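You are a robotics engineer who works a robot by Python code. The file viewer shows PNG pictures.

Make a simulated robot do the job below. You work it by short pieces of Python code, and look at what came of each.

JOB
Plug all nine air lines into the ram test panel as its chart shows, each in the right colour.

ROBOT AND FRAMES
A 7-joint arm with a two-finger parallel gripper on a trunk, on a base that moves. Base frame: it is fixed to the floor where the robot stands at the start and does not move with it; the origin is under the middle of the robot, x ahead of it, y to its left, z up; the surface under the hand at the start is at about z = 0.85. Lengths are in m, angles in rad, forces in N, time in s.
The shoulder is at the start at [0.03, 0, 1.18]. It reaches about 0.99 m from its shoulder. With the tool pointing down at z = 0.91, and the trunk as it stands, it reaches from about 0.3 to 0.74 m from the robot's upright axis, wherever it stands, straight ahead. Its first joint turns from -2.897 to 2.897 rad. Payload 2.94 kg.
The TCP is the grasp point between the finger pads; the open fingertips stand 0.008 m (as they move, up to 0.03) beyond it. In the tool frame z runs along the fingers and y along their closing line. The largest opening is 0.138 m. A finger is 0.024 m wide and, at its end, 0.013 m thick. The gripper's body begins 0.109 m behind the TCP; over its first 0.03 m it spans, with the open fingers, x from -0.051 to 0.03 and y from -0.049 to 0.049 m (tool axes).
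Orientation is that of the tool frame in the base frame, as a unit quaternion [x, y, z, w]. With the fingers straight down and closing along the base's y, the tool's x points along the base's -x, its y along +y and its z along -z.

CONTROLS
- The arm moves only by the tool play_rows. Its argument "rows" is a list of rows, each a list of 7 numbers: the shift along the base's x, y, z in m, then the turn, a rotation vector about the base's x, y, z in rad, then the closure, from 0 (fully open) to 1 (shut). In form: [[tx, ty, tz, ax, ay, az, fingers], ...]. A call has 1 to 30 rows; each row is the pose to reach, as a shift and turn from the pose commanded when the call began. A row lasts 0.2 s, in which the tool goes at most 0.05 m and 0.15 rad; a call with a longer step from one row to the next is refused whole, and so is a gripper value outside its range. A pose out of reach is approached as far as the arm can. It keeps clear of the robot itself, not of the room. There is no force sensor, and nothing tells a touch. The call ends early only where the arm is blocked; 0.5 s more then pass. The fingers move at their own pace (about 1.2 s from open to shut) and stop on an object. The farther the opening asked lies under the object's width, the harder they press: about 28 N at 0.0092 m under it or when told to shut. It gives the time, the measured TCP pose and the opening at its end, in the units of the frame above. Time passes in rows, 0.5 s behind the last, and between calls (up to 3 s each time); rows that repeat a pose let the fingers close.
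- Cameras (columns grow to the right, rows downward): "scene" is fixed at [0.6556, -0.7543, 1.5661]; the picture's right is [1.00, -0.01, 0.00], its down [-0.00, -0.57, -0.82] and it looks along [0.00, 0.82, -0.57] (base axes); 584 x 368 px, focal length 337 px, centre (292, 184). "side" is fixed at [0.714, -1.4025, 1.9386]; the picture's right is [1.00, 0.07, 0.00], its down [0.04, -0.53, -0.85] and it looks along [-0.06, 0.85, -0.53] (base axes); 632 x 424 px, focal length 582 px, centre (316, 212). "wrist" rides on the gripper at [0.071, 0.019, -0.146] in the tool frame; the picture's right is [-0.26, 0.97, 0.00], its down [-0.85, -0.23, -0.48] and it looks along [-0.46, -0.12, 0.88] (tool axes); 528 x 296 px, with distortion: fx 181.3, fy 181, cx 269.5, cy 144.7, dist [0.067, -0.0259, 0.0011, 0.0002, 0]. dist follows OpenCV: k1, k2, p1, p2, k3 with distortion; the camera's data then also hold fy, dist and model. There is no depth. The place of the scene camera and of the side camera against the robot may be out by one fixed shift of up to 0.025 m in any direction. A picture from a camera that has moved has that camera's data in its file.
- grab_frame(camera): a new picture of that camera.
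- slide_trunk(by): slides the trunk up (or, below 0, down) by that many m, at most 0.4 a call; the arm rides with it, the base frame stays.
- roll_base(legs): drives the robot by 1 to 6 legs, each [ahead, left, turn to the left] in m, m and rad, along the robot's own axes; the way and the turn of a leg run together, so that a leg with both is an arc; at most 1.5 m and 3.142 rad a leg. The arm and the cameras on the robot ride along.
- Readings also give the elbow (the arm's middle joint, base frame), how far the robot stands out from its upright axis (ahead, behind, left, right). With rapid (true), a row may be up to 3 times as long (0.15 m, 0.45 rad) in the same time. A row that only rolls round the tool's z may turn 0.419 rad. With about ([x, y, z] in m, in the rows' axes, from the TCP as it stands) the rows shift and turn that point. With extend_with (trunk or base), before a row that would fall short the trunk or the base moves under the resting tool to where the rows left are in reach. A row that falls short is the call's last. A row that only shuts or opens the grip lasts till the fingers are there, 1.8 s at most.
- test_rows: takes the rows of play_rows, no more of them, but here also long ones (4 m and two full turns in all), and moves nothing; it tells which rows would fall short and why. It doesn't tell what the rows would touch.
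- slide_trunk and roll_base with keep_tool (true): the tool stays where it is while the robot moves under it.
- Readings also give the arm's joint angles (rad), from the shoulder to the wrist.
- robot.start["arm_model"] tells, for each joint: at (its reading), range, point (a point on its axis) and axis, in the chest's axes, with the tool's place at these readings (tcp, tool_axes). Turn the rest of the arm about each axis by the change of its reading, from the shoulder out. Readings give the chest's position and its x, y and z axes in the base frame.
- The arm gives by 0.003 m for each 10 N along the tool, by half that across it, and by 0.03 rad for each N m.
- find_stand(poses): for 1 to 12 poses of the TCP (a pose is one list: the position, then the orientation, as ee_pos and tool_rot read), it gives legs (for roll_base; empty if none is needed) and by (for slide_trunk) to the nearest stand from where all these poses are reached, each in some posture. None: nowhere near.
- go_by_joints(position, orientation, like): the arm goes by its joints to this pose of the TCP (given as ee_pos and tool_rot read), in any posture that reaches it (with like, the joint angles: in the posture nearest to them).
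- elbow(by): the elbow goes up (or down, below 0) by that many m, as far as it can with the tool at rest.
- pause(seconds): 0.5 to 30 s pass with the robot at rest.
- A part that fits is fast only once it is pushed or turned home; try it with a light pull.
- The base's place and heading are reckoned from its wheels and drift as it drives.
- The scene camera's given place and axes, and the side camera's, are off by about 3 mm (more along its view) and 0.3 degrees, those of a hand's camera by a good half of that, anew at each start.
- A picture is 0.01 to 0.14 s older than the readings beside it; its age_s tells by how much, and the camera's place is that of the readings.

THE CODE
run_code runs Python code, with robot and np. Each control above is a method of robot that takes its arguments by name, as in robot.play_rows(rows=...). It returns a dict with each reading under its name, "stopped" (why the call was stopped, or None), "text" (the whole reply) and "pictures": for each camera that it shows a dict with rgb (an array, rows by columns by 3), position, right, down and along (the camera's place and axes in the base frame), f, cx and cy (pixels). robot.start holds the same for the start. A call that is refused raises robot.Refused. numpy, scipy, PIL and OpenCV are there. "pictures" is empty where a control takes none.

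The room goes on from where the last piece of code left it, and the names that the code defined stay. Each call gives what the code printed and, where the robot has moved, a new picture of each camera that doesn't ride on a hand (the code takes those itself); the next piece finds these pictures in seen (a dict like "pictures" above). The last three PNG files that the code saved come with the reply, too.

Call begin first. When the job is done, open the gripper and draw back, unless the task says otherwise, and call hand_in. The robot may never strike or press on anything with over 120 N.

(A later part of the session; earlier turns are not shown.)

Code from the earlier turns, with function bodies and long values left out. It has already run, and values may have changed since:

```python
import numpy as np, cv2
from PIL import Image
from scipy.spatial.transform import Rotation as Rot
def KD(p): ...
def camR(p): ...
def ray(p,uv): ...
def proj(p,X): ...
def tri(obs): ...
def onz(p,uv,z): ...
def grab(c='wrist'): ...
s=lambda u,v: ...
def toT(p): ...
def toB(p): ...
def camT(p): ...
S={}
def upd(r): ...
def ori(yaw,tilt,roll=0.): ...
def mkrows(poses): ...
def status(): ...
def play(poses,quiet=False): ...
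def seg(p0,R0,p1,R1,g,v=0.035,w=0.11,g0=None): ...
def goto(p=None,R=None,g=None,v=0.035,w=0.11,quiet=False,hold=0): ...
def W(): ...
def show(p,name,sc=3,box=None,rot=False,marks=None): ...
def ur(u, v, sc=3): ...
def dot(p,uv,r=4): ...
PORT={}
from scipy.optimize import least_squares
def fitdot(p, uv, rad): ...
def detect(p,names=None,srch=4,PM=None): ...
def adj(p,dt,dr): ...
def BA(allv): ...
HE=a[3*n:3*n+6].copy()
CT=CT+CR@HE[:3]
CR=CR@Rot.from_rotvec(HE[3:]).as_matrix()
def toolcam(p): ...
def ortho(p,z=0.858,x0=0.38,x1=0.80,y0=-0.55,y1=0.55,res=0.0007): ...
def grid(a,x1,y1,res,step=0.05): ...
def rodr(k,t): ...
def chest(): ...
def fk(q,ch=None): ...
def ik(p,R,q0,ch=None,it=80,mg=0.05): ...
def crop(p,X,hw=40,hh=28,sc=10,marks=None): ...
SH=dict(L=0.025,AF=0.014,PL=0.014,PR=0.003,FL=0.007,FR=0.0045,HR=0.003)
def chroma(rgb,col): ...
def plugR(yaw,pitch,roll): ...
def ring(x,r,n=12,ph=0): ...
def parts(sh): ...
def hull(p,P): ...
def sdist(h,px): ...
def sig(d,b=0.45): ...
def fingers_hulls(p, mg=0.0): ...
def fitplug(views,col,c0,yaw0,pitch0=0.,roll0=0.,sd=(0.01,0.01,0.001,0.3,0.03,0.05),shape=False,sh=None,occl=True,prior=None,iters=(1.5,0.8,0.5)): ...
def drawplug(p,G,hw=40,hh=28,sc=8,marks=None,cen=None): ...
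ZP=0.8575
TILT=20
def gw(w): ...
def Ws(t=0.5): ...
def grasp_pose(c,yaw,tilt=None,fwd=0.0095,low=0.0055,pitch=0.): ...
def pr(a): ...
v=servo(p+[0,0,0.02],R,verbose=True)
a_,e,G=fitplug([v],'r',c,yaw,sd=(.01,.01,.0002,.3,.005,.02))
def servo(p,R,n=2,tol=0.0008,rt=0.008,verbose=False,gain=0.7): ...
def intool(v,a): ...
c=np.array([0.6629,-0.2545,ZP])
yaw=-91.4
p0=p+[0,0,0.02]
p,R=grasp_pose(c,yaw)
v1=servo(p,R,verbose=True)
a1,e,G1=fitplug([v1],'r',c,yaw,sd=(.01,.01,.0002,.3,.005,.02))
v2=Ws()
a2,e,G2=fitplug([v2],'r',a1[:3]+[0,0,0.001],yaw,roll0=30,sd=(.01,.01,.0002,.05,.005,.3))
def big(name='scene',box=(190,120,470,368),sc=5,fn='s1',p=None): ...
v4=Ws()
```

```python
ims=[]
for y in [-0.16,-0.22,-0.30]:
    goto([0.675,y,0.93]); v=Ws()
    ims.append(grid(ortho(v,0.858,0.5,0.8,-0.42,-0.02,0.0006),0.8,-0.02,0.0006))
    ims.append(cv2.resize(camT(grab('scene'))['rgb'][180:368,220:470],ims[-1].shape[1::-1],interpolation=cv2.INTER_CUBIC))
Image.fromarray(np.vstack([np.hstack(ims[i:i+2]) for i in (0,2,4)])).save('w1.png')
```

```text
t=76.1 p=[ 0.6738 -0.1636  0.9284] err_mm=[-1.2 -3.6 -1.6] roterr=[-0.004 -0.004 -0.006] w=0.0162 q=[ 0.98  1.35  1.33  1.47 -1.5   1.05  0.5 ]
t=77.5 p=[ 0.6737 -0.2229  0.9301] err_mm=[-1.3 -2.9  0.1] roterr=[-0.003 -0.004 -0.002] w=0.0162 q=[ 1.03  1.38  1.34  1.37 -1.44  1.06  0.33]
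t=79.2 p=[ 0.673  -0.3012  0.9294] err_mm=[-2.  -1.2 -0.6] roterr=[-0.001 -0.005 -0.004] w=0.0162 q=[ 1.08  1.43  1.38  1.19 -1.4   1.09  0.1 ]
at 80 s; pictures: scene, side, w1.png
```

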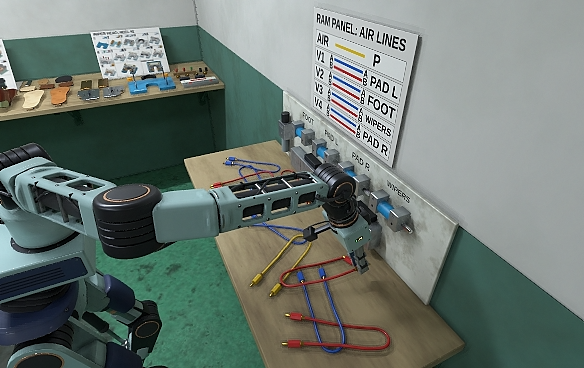

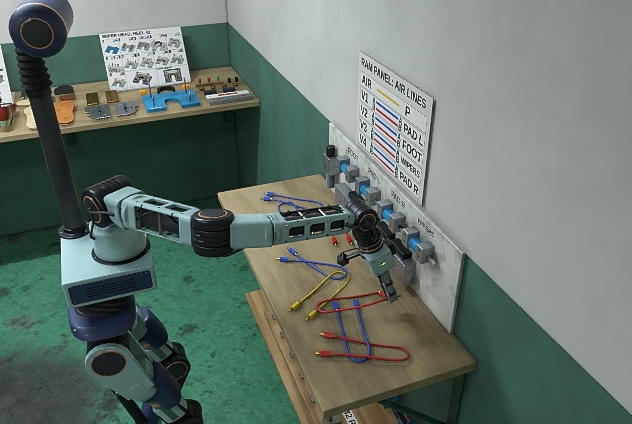

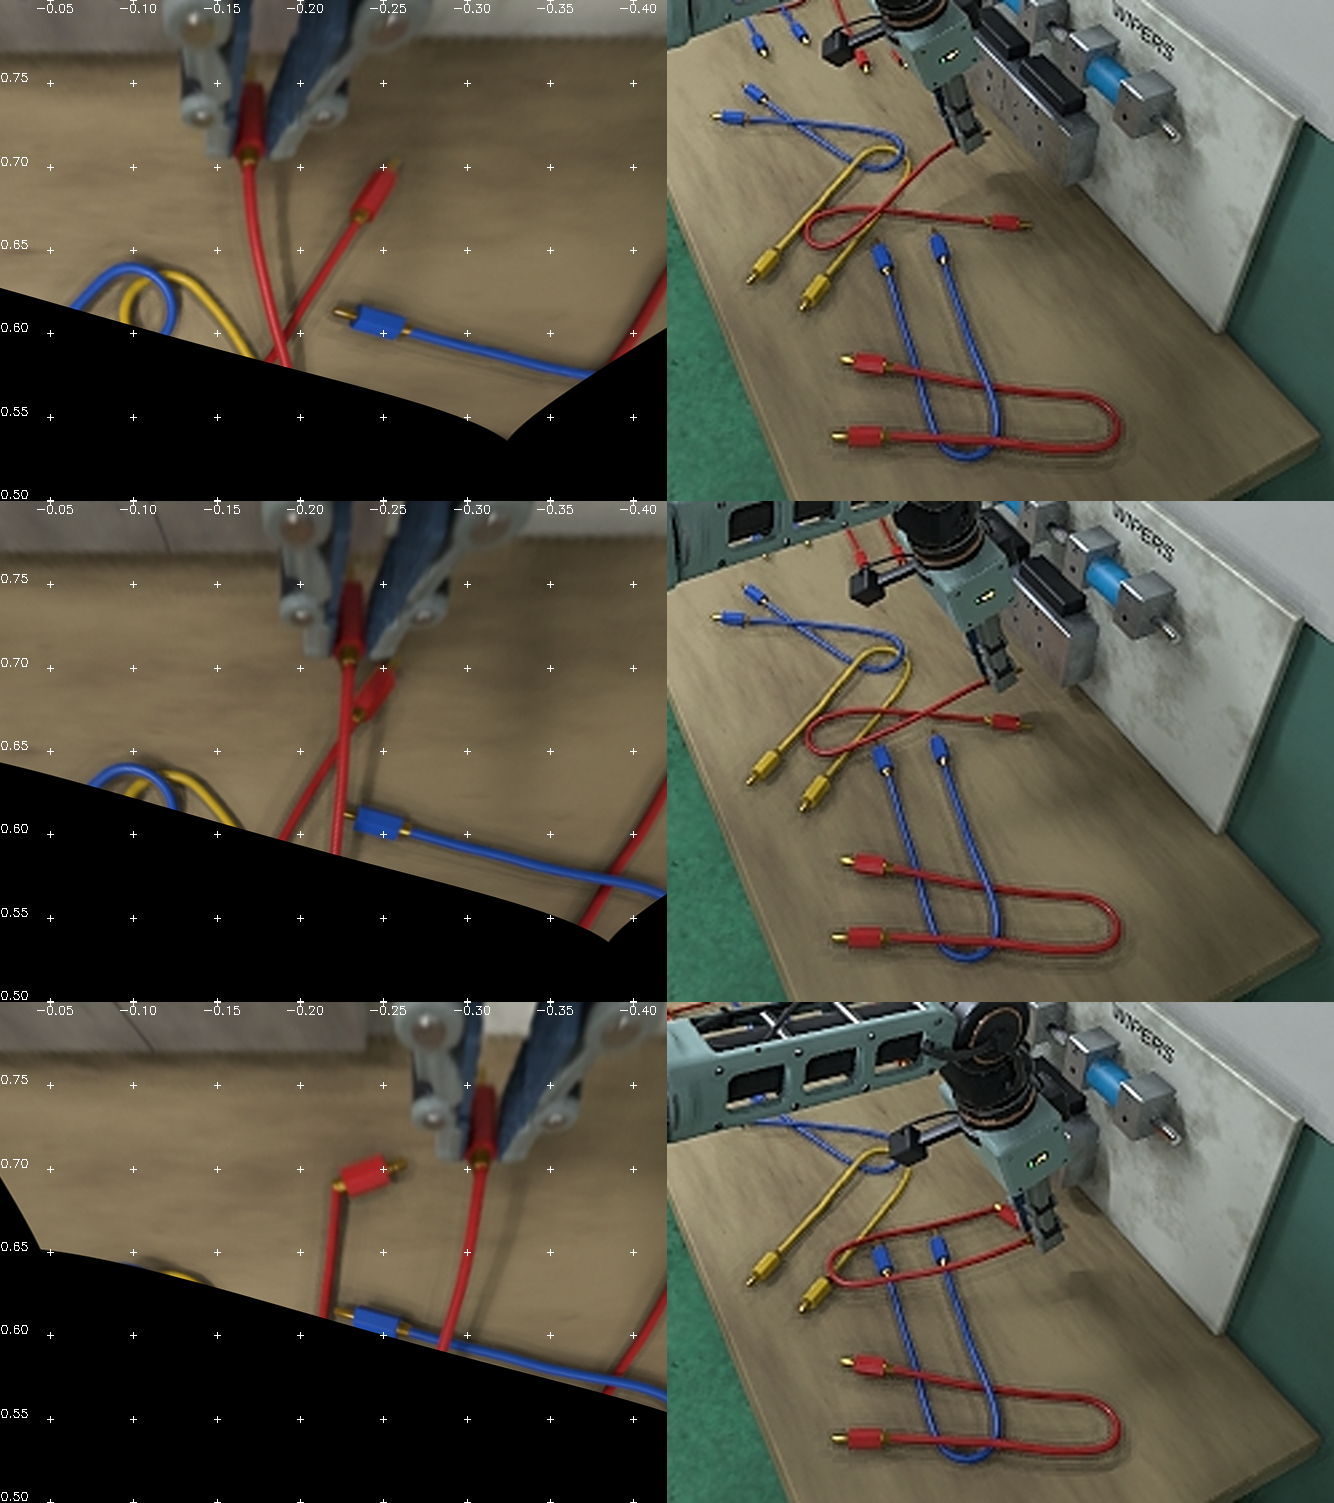

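```python
def pnp(v,excl=(),verbose=False,hide=True):
    d=detect(v,[k for k in PORT if k not in excl and k not in DONE],srch=3)
    if hide:
        fh=fingers_hulls(v); d={k:q for k,q in d.items() if min(sdist(h,np.array([q[:2]]))[0] for h in fh)>4}
    ks=list(d); v=dict(v); v['dots']=d
    if not ks: v['tp0']=v['tp']; return v
    X=np.array([PORT[k] for k in ks]); U=np.array([d[k][:2] for k in ks])
    def mk(e):
        q=dict(v); q['tp']=v['tp']+e[:3]; q['tR']=Rot.from_rotvec(e[3:]).as_matrix()@v['tR']; q['position']=q['tp']+q['tR']@CT; q['right'],q['down'],q['along']=(q['tR']@CR).T; return q
    so=least_squares(lambda e:np.r_[((proj(mk(e),X)-U)/0.15).ravel(),e[:3]/0.0006,e[3:]/0.002],np.zeros(6),x_scale=1e-3,loss='soft_l1',f_scale=2)
    q=mk(so.x); q['tp0']=v['tp']
    if verbose: print('   pnp',ks,'shift',np.round(so.x*1000,1),'res',np.round(np.abs(proj(q,X)-U).max(),2))
    return q
DONE=set()
TIP=SH['L']/2+SH['PL']
def hand_for(ct,Rt,port,gap,roll=0.):
    # tool pose that puts the pin's tip gap in front of the port, the plug along +x
    ax=Rt[:,0]; tilt=np.degrees(np.arctan2(ax[2],-ax[0])); R=ori(0,tilt,roll)
    tip=ct+ax*TIP
    return PORT[port]-np.array([gap,0,0])-R@tip,R
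def geoT(ct,Rt): return {k:v@Rt.T+ct for k,v in parts(SH).items()}
ct,Rt=intool(v1,a1); ct[1]=0.0008
t_=np.arctan2(Rt[2,0],-Rt[0,0]); Rt=ori(0,np.degrees(t_)).T; print(ct,np.degrees(t_))
p,R=hand_for(ct,Rt,'V3B',0.015)
goto([0.675,-0.1,0.935]); goto(p,R,v=0.02)
v=pnp(servo(p,R,n=1),verbose=True)
print(status())
im=drawplug(toolcam(v),geoT(ct,Rt),32,32,12,marks=proj(v,PORT['V3B']))
im0=crop(toolcam(v),ct,32,32,12)
Image.fromarray(np.hstack([im,im0])).save('w1.png'); show(v,'w2',rot=True)
```

```text
[-0.0007  0.0008  0.0294] 20.18273955680376
t=81.3 p=[ 0.6737 -0.0996  0.9335] err_mm=[-1.3  0.4 -1.5] roterr=[-0.003 -0.004 -0.002] w=0.0162 q=[ 0.91  1.33  1.34  1.53 -1.53  1.07  0.65]
t=82.2 p=[ 0.6958 -0.1017  0.9282] err_mm=[-1.4 -0.6 -0.8] roterr=[-0.001  0.001 -0.002] w=0.0162 q=[ 0.86  1.35  1.32  1.44 -1.52  1.06  0.6 ]
   pnp ['V1A', 'V1B', 'V2A', 'V2B', 'V4B'] shift [ 0.4 -0.1  0.3  0.9 -0.3  0.7] res 0.11
t=84.0 p=[ 0.6973 -0.1008  0.9292] err_mm=[-1.1 -0.4 -0.4] roterr=[-0.002 -0.001 -0.003] w=0.0162 q=[ 0.85  1.35  1.32  1.43 -1.52  1.07  0.6 ]
at 84 s; pictures: scene, side, w1.png, w2.png
```

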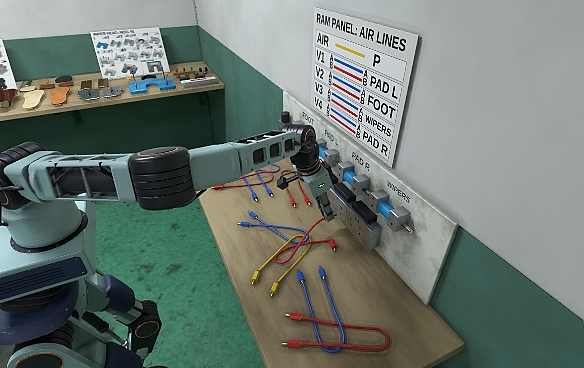

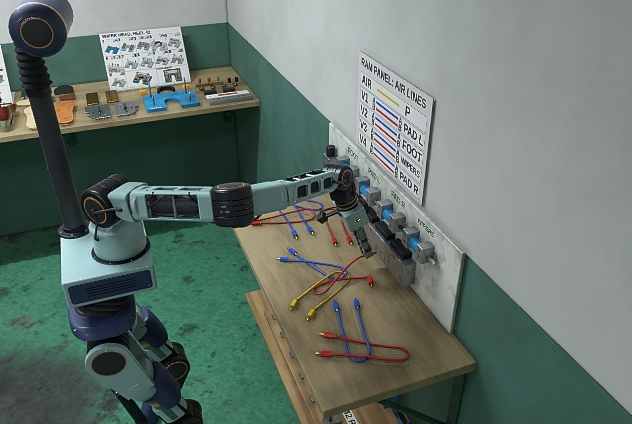

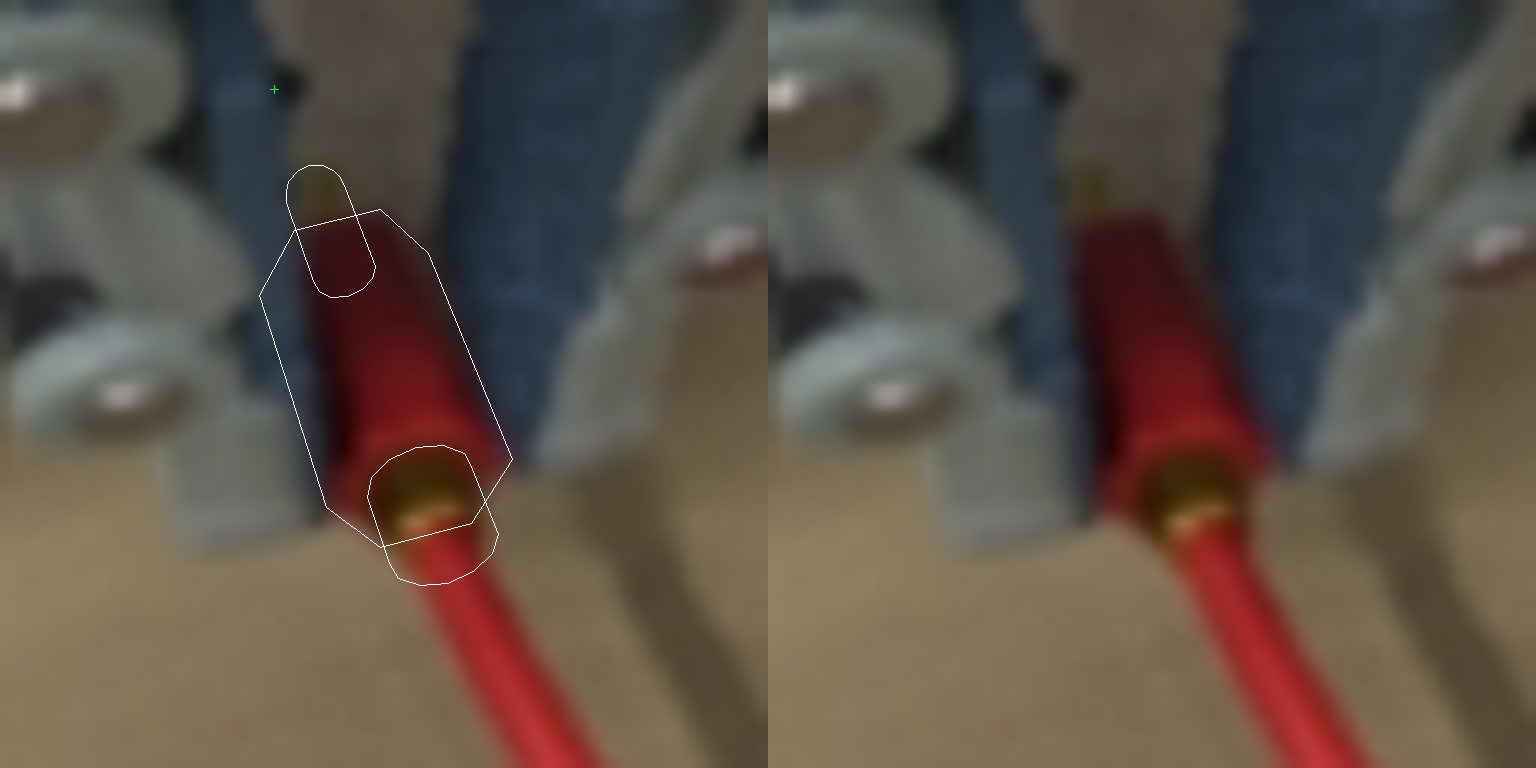

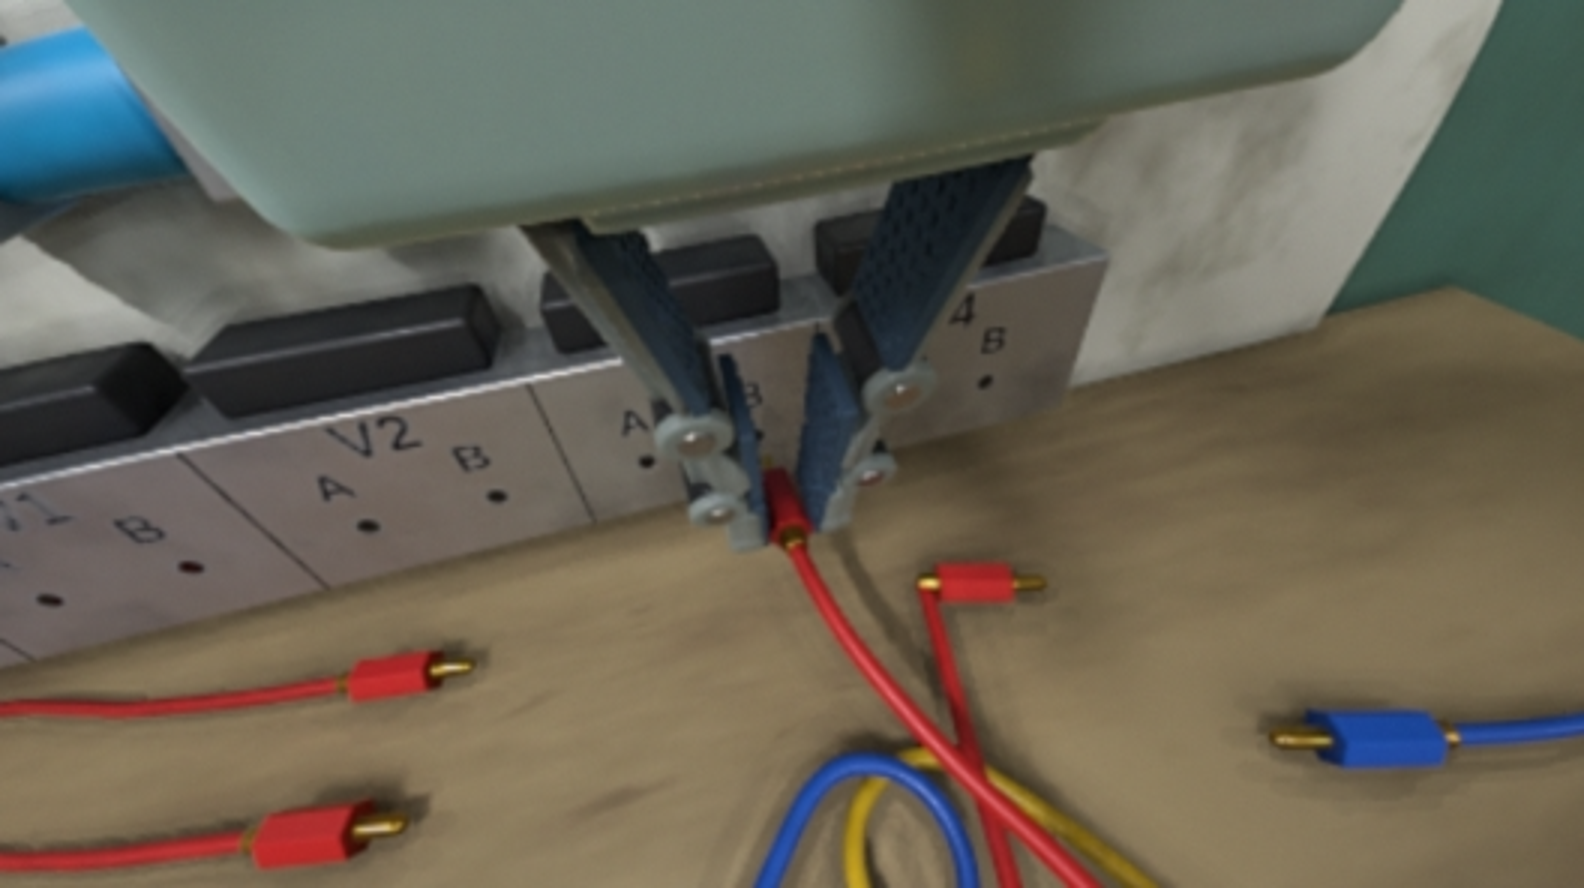

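```python
def tipw(v,ct,Rt): return v['tp']+v['tR']@(ct+Rt[:,0]*TIP)
def align(ct,Rt,port,gap,roll=0.,n=3,tol=0.0004,off=(0,0),verbose=True):
    p,R=hand_for(ct,Rt,port,gap,roll); tgt=PORT[port]+np.array([-gap,off[0],off[1]]); tt=ct+Rt[:,0]*TIP
    for i in range(n+1):
        v=pnp(Ws(),excl=[port]); e=tgt-tipw(v,ct,Rt); er=Rot.from_matrix(R@v['tR'].T).as_rotvec()
        if verbose: print('   align',len(v['dots']),np.round(e*1000,2),np.round(er,3))
        if (np.abs(e[1:]).max()<tol and abs(e[0])<0.001 and np.linalg.norm(er)<0.015) or i==n: break
        R2=Rot.from_rotvec(er*(0.7 if np.linalg.norm(er)>0.01 else 0)).as_matrix()@S['cR']
        goto(S['cp']+e*0.85+S['cR']@tt-R2@tt,R2,quiet=True,v=0.01)
    return v
def step(dx,port,ct,Rt,d=(0,0),v_=0.002):
    ok=goto(S['cp']+[dx,d[0],d[1]],quiet=True,v=v_); v=pnp(Ws(),excl=[port])
    print('   step',len(v['dots']),'tip-port',np.round((tipw(v,ct,Rt)-PORT[port])*1000,1),'lag',np.round((v['tp']-S['cp'])*1000,1),'rot',np.round(Rot.from_matrix(v['tR']@S['cR'].T).as_rotvec(),3),'w',S['w']); return v
def sheet(vs,ct,Rt,port=None,fn='w1',hw=22,hh=26,sc=9,nc=4,gam=0.7):
    ims=[]
    for v in vs:
        v2=dict(v); v2['rgb']=(255*(v['rgb']/255.)**gam).astype(np.uint8)
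        G=geoT(ct,Rt); tc=toolcam(v2); u,w_=np.round(proj(tc,ct)[0]).astype(int); box=(u-hw,w_-hh,u+hw,w_+hh)
        a=show(v2,None,sc=sc,box=box,marks=None if port is None else proj(v,PORT[port])).copy()
        for k in ('body','pin','fer'):
            h=(hull(tc,G[k])-box[:2]+.5)*sc-.5
            for q in h: cv2.circle(a,(int(round(q[0])),int(round(q[1]))),1,(255,255,255),-1)
        ims.append(a[::-1,::-1])
    while len(ims)%nc and len(ims)>nc: ims.append(np.zeros_like(ims[0]))
    im=np.vstack([np.hstack(ims[i:i+nc]) for i in range(0,len(ims),nc)])
    if fn: Image.fromarray(im).save(fn+'.png')
    return im
port='V3B'
goto(S['cp']+[0.012,0,0],v=0.005)
vs=[align(ct,Rt,port,0.003)]
for i in range(3): vs.append(step(0.003,port,ct,Rt))
sheet(vs,ct,Rt,port);
```

```text
t=84.9 p=[ 0.7091 -0.1007  0.9307] err_mm=[-1.3 -0.4  1.1] roterr=[-0.001  0.001 -0.003] w=0.0162 q=[ 0.82  1.36  1.32  1.36 -1.5   1.07  0.56]
   align 5 [-0.49  1.04 -1.51] [0.    0.001 0.002]
   align 5 [-0.06 -0.26 -0.49] [0.    0.001 0.002]
   align 4 [-0.97  0.13  0.54] [0.001 0.    0.002]
   align 4 [ 0.36  0.66 -0.24] [0.001 0.001 0.002]
   step 4 tip-port [-0.6  0.2  0.1] lag [-0.4 -1.2  0.6] rot [-0.002 -0.001 -0.003] w 0.0162
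   step 4 tip-port [ 1.6 -0.1  0.2] lag [-1.2 -1.6  0.9] rot [-0.002  0.001 -0.003] w 0.0162
   step 4 tip-port [ 5.3 -0.1  0.1] lag [-0.6 -1.6  0.7] rot [-0.    -0.001 -0.003] w 0.0162
at 93 s; pictures: scene, side, w1.png
```

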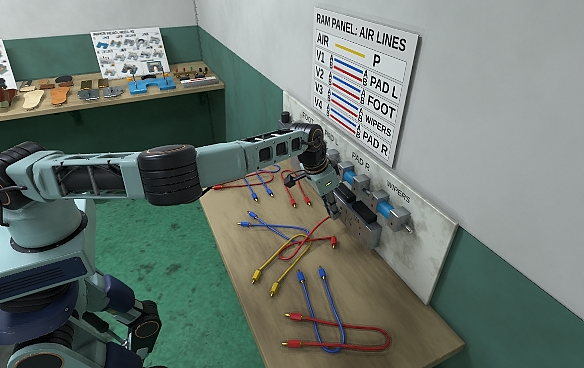

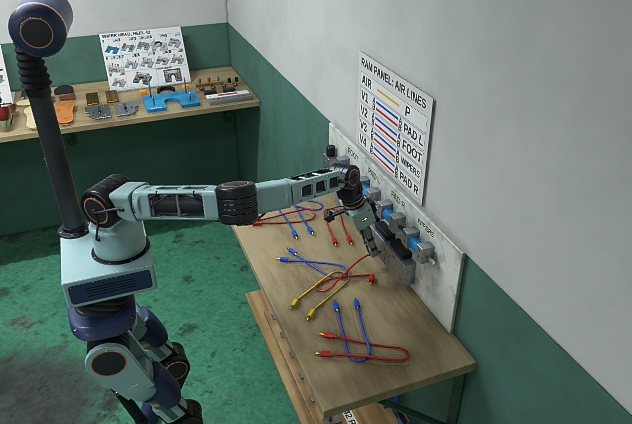

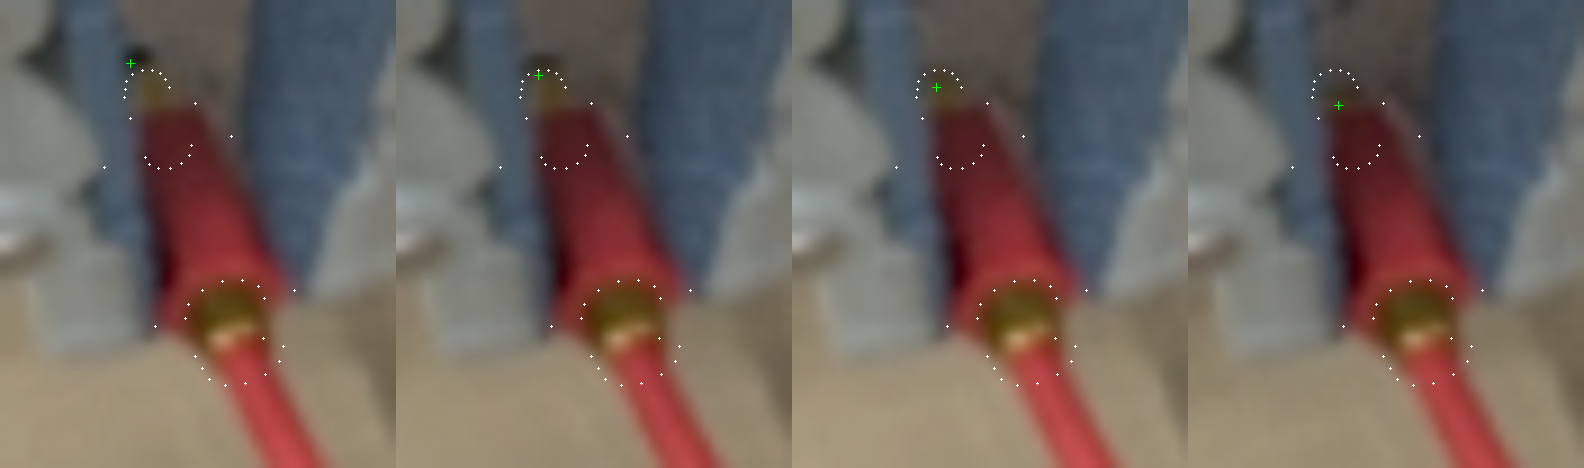

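```python
vs=[]
for i in range(6): vs.append(step(0.002,port,ct,Rt))
sheet(vs,ct,Rt,port,nc=3);
```

```text
step 4 tip-port [ 6.1 -0.2  0.1] lag [-1.7 -1.7  0.8] rot [-0.     0.003 -0.003] w 0.0162
   step 4 tip-port [ 7.  -0.2 -0.3] lag [-2.6 -1.7  0.5] rot [-0.     0.006 -0.002] w 0.0162
   step 5 tip-port [ 8.4  0.  -1.6] lag [-3.  -1.6 -0.5] rot [ 0.003  0.014 -0.002] w 0.0162
   step 5 tip-port [ 8.6 -0.1 -0.9] lag [-4.8 -1.6  0.3] rot [-0.001  0.015 -0.002] w 0.0162
   step 5 tip-port [11.7 -0.1 -0.1] lag [-3.9 -1.5  0.9] rot [-0.003  0.011 -0.004] w 0.0162
   step 6 tip-port [12.7 -0.1 -0.5] lag [-4.7 -1.6  0.7] rot [-0.     0.014 -0.003] w 0.0162
at 100 s; pictures: scene, side, w1.png
```

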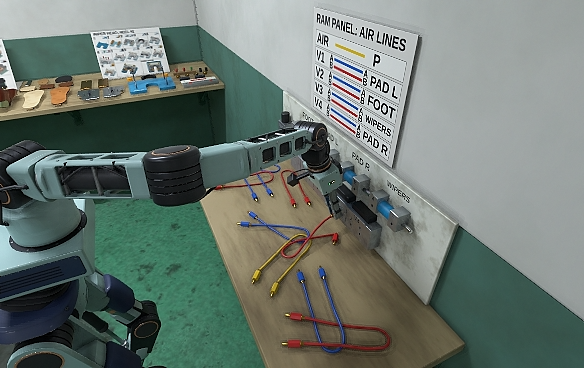

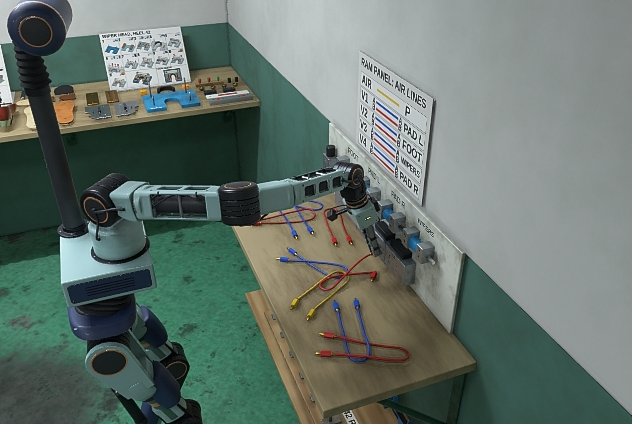

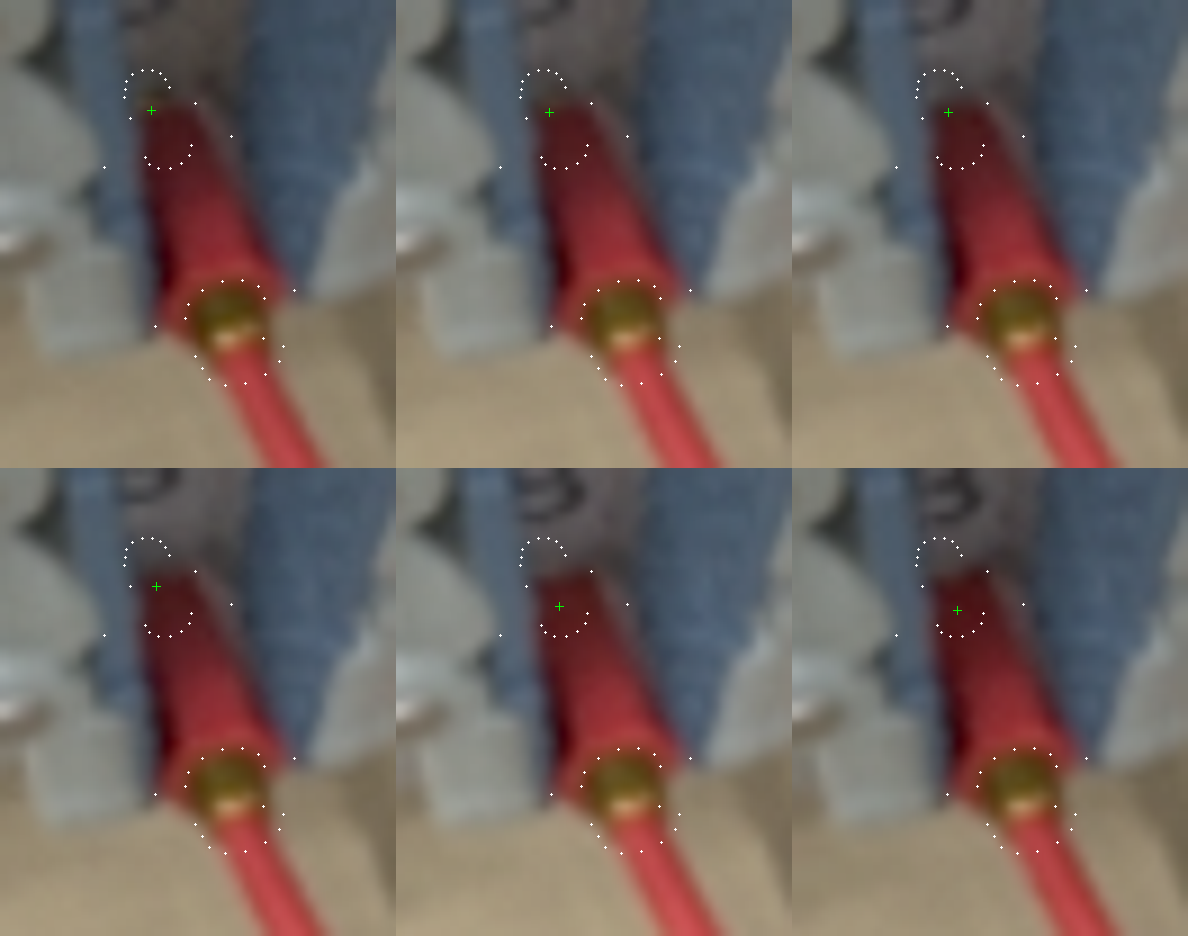

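```python
vs=[]
for i in range(2): vs.append(step(0.002,port,ct,Rt))
vs.append(step(-0.007,port,ct,Rt))
for i in range(2): vs.append(step(-0.0015,port,ct,Rt))
sheet(vs,ct,Rt,port,nc=3);
```

```text
step 6 tip-port [12.6 -0.1 -0.2] lag [-6.7 -1.6  1. ] rot [ 0.001  0.017 -0.004] w 0.0162
   step 6 tip-port [12.7 -0.1 -0.5] lag [-8.5 -1.7  0.9] rot [ 0.002  0.021 -0.002] w 0.0162
   step 6 tip-port [12.6 -0.1  0.2] lag [-2.  -1.6  0.9] rot [-0.     0.005 -0.003] w 0.0162
   step 5 tip-port [12.6 -0.1  0.4] lag [-0.7 -1.6  1. ] rot [ 0.     0.001 -0.002] w 0.0162
   step 6 tip-port [12.7 -0.1  0.6] lag [ 0.7 -1.7  0.9] rot [ 0.001 -0.006 -0.002] w 0.0162
at 105 s; pictures: scene, side, w1.png
```

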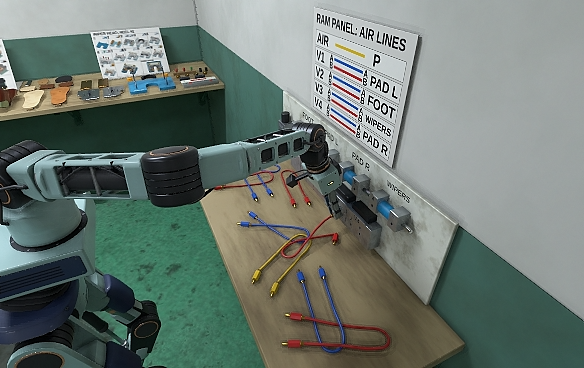

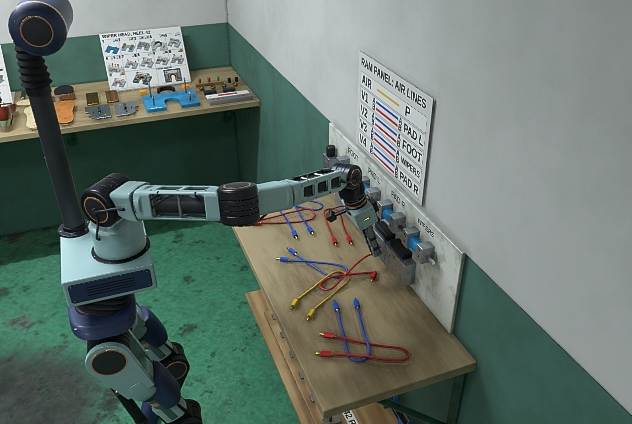

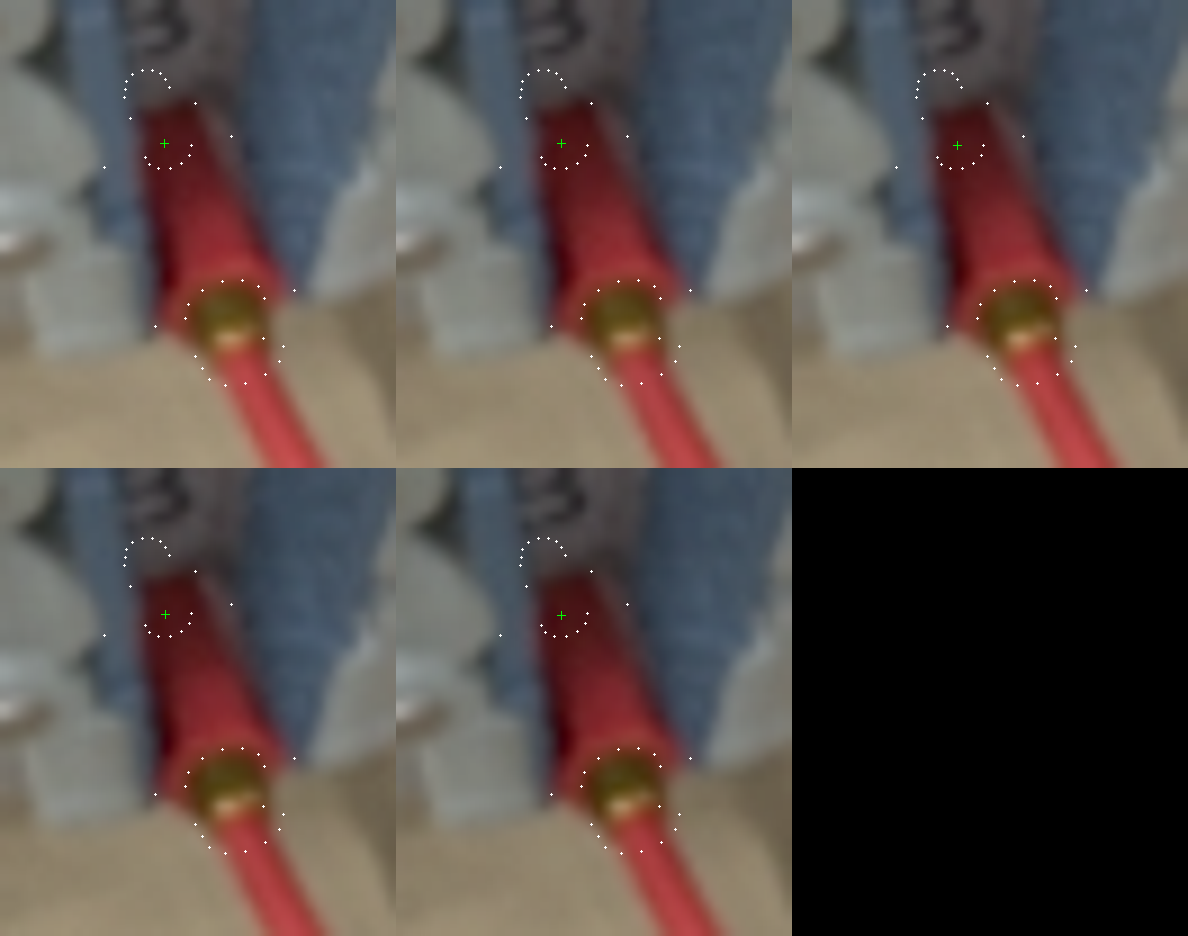

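```python
goto(S['cp']+[0.0013,0,0],quiet=True)
goto(g=gw(0.026),quiet=True)
goto(S['cp']-S['cR'][:,2]*0.04,v=0.015,quiet=True)
DONE.add('V3B')
goto([0.68,-0.12,0.98],ori(0,20),quiet=True)
goto([0.68,-0.15,0.96],ori(-50,10),quiet=True); va=pnp(Ws(),verbose=True)
c0=PORT['V3B']-[0.0128,0,0]
a_,e,G=fitplug([va],'r',c0,0,sd=(.01,.0003,.0003,.02,.02,.3)); print(pr(a_),e, 'gap mm',(PORT['V3B'][0]-a_[0]-SH['L']/2)*1000)
Image.fromarray(np.hstack([drawplug(va,G,32,32,12),crop(va,c0,32,32,12)])).save('w1.png')
goto([0.62,-0.18,1.02],ori(0,0)); v=Ws()
def top(v,y0,y1,fn='w2',res=0.0005,z=0.858):
    a=grid(ortho(v,z,0.40,0.78,y0,y1,res),0.78,y1,res)
    if fn: Image.fromarray(a).save(fn+'.png')
    return a
goto([0.56,-0.2,1.04],ori(0,0),g=0); v=Ws(); top(v,-0.52,0.12);
```

```text
pnp ['V3A', 'RA'] shift [ 0.   0.1 -0.8  1.8 -0.7 -0.1] res 0.09
c=[ 0.7368 -0.1001  0.9013] ypr=[ 0.2 -1.4 12.9] 0.05701898873871864 gap mm 0.2521011291163732
t=113.0 p=[ 0.6202 -0.182   1.0197] err_mm=[ 0.2 -2.  -0.3] roterr=[ 0.003 -0.003 -0.004] w=0.0254 q=[ 0.89  1.25  1.42  1.19 -1.22  1.55  0.28]
t=114.6 p=[ 0.5592 -0.1999  1.0392] err_mm=[-0.8  0.1 -0.8] roterr=[ 0.004 -0.001 -0.004] w=0.1383 q=[ 1.09  1.2   1.49  1.43 -1.19  1.55  0.33]
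at 115 s; pictures: scene, side, w1.png, w2.png
```

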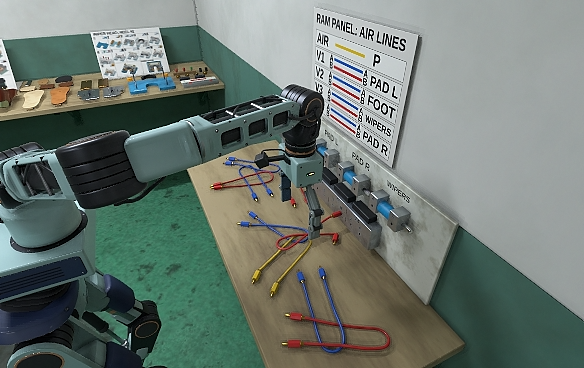

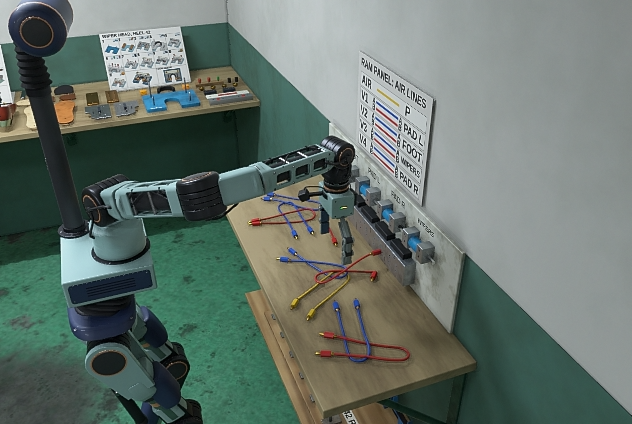

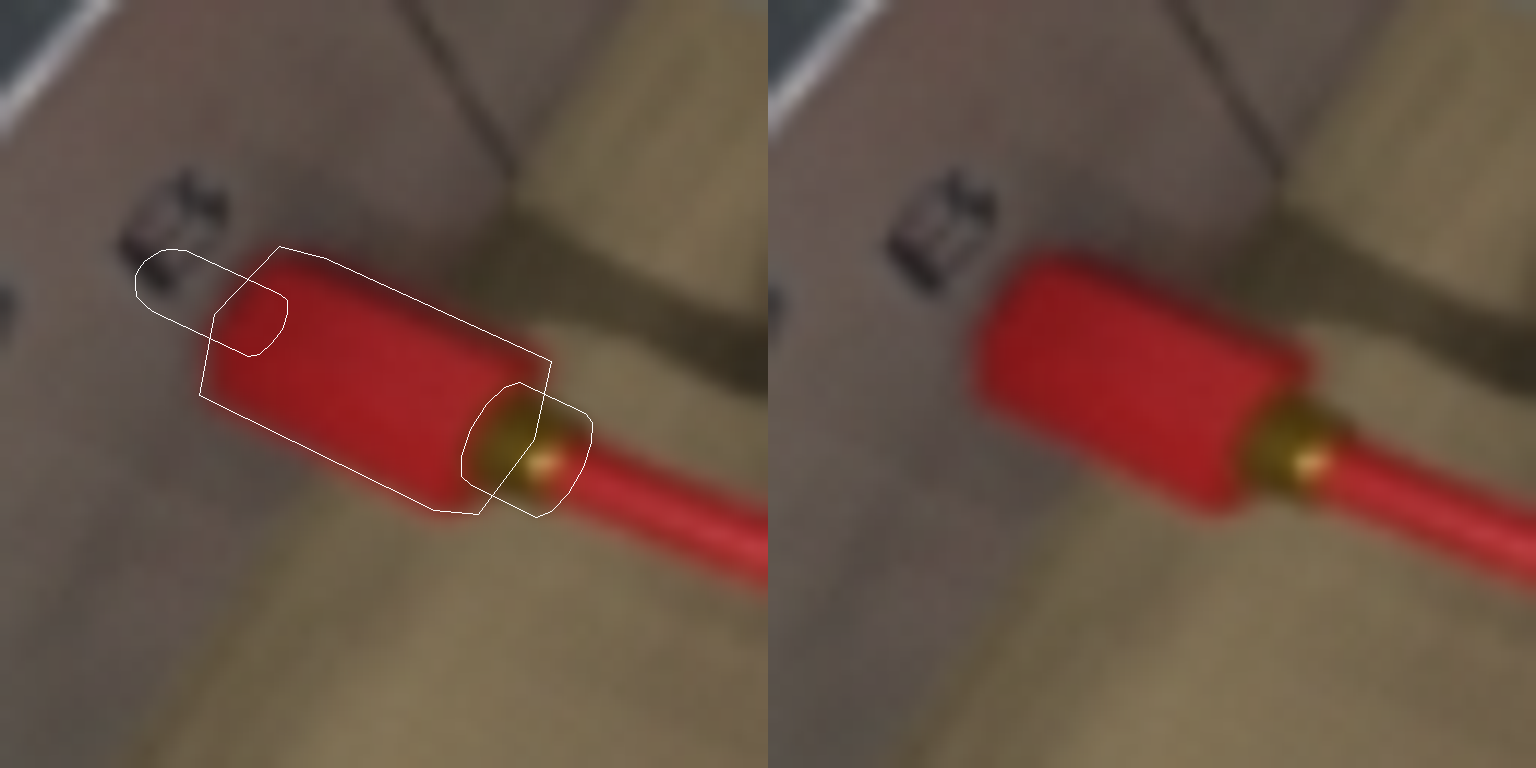

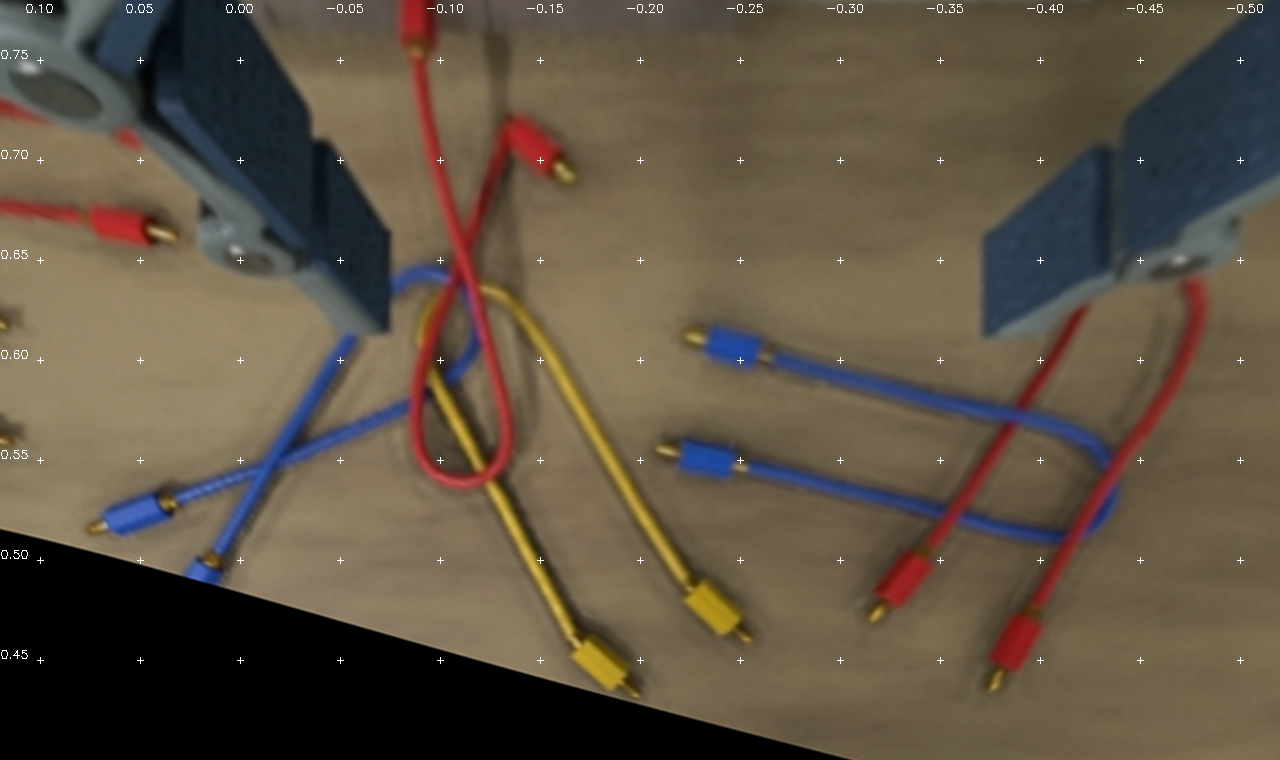

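```python
SH['PL']=0.0132; TIP=SH['L']/2+SH['PL']
def box(xs,ys,zs): return np.array([[x,y,z] for x in xs for y in ys for z in zs])
def gpts(w):
    h=w/2
    return dict(tip=box((-.012,.012),(-h-.013,h+.013),(0.03,0.0)),kn=box((-.013,.014),(-h-.026,h+.026),(0.008,-0.045)),link=box((-.013,.013),(-max(.046,h+.02),max(.046,h+.02)),(-0.07,-0.109)),
      body=box((-.031,.031),(-.05,.05),(-.109,-.135,-.16,-.18)),mod=box((-.052,),(-.025,.025),(-.109,-.135,-.17)),
      cam=box((.05,.095),(0.0,.045),(-.135,-.175)),wrist=np.array([[.05*np.cos(t),.05*np.sin(t),z] for t in np.arange(8)*np.pi/4 for z in (-.2,-.25,-.3)]))
def clear(p,R,w=0.03):
    out=(9,'')
    for k,P in gpts(w).items():
        X=P@R.T+p
        dlow=np.where(X[:,2]<=1.06,0.7495-X[:,0],np.hypot(np.maximum(0.7495-X[:,0],0),X[:,2]-1.06))
        dlow=np.where((X[:,1]<-0.37)|(X[:,1]>0.38),1,dlow)
        d=np.minimum(dlow,0.788-X[:,0]).min()
        if k!='tip': d=min(d,(X[:,2]-0.851).min())
        if d<out[0]: out=(round(float(d),4),k)
    return out
def path(wps,g=None,v=0.035,w=0.11,minc=0.004,quiet=True,check=True):
    g=S['g'] if g is None else g; ps=[]; p0,R0=S['cp'],S['cR']
    for p,R in wps:
        p=p0 if p is None else np.array(p,float); R=R0 if R is None else R
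        ps+=seg(p0,R0,p,R,g,v,w); p0,R0=p,R
    if check:
        cs=min(clear(p,R,max(S['w'],0.1378*(1-g))) for p,R,_ in ps)
        if cs[0]<minc: raise RuntimeError(f'clearance {cs}')
    ok=play(ps,quiet)
    if not ok: raise RuntimeError('stopped')
def hover(c,yaw,col,tilt=TILT,rev=False,w=0.032,h=0.025,zup=0.96,fwd=0.0095):
    p,R=grasp_pose(c,yaw+(180 if rev else 0),tilt,fwd=fwd); print('clear at grasp',clear(p,R,w))
    goto(g=gw(w),quiet=True)
    path([([S['cp'][0],S['cp'][1],max(zup,S['cp'][2])],None),([p[0],p[1],max(zup,p[2]+h)],R),(p+[0,0,h],R)])
    v=Ws(); a,e,G=fitplug([v],col,c,yaw,sd=(.01,.01,.0002,.3,.005,.02),iters=(2.5,1.5,0.8,0.5)); print(pr(a),round(e,3),status())
    return v,a,G
a_,e,G=fitplug([v],'r',[0.707,-0.148,ZP],-130,sd=(.01,.01,.0002,.3,.005,.02)); print(pr(a_),e)
v1,a1,G1=hover(a_[:3],np.degrees(a_[3]),'r',tilt=20,rev=True,w=0.028,h=0.06,zup=1.0)
Image.fromarray(drawplug(v1,G1,70,50,8)).save('w1.png')
```

```text
c=[ 0.7079 -0.1451  0.8575] ypr=[-125.9   -0.     0.4] 0.17228834158177067
clear at grasp (0.0075, 'kn')
c=[ 0.7078 -0.1456  0.8575] ypr=[-125.3   -0.1   -0.1] 0.208 t=119.8 p=[ 0.6991 -0.1569  0.9438] err_mm=[-1.8 -2.  -0.5] roterr=[0.005 0.002 0.   ] w=0.0276 q=[ 0.85  1.53  1.56  0.99 -1.27  1.34 -0.83]
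at 120 s; pictures: scene, side, w1.png
```

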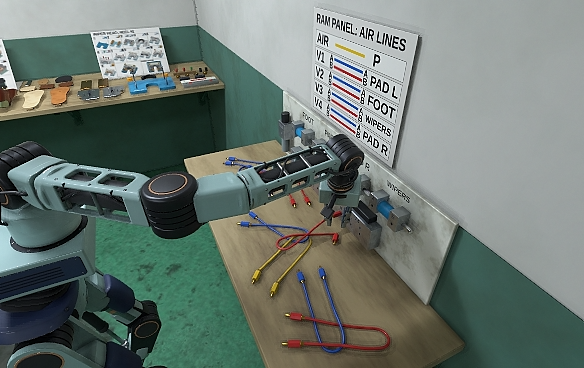

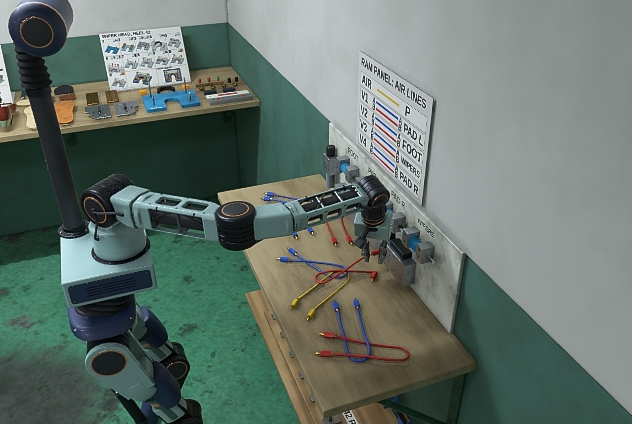

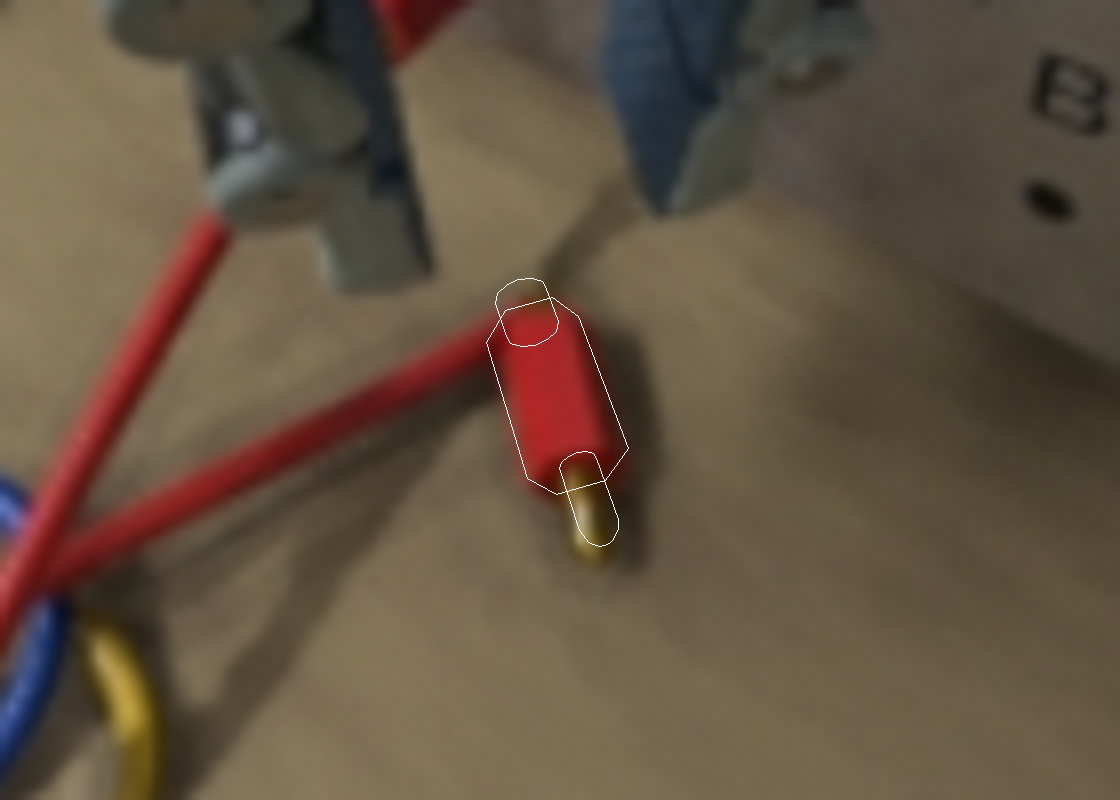

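```python
c=np.array([0.7072,-0.1465,ZP]); yaw=-126
p,R=grasp_pose(c,yaw+180,20,fwd=0.005); print(clear(p,R,0.028))
path([(p+[0.001,0.001,0.0015],R)],v=0.015); v=servo(p+[0,0,0.001],R,n=1)
goto(g=gw(0.019),quiet=True); goto(g=1.0,hold=1)
v2=Ws()
cth=(c-v2['tp'])@v2['tR']
def hold_at(c,R,cth): return np.array(c)-R@cth
path([(S['cp']+[0,0,0.012],None)],v=0.01)
R2=ori(yaw+180+30,20); path([(hold_at([0.68,-0.175,ZP+0.012],R2,cth),R2)],v=0.015,w=0.08)
v3=Ws(); print(status())
Image.fromarray(np.vstack([show(v2,None,rot=True),show(v3,None,rot=True)])).save('w1.png'); big();
```

```text
(0.0109, 'kn')
t=124.2 p=[ 0.6968 -0.1619  0.8889] err_mm=[-1.7 -3.7  3.2] roterr=[ 0.004 -0.002 -0.002] w=0.0 q=[ 0.86  1.6   1.52  1.   -1.3   1.27 -0.85]
t=128.1 p=[ 0.6793 -0.1957  0.9025] err_mm=[ 0.  -2.   1.3] roterr=[ 0.002 -0.003 -0.004] w=0.0 q=[ 0.71  1.59  1.53  0.58 -1.2   1.54 -1.61]
at 128 s; pictures: scene, side, w1.png, s1.png
```

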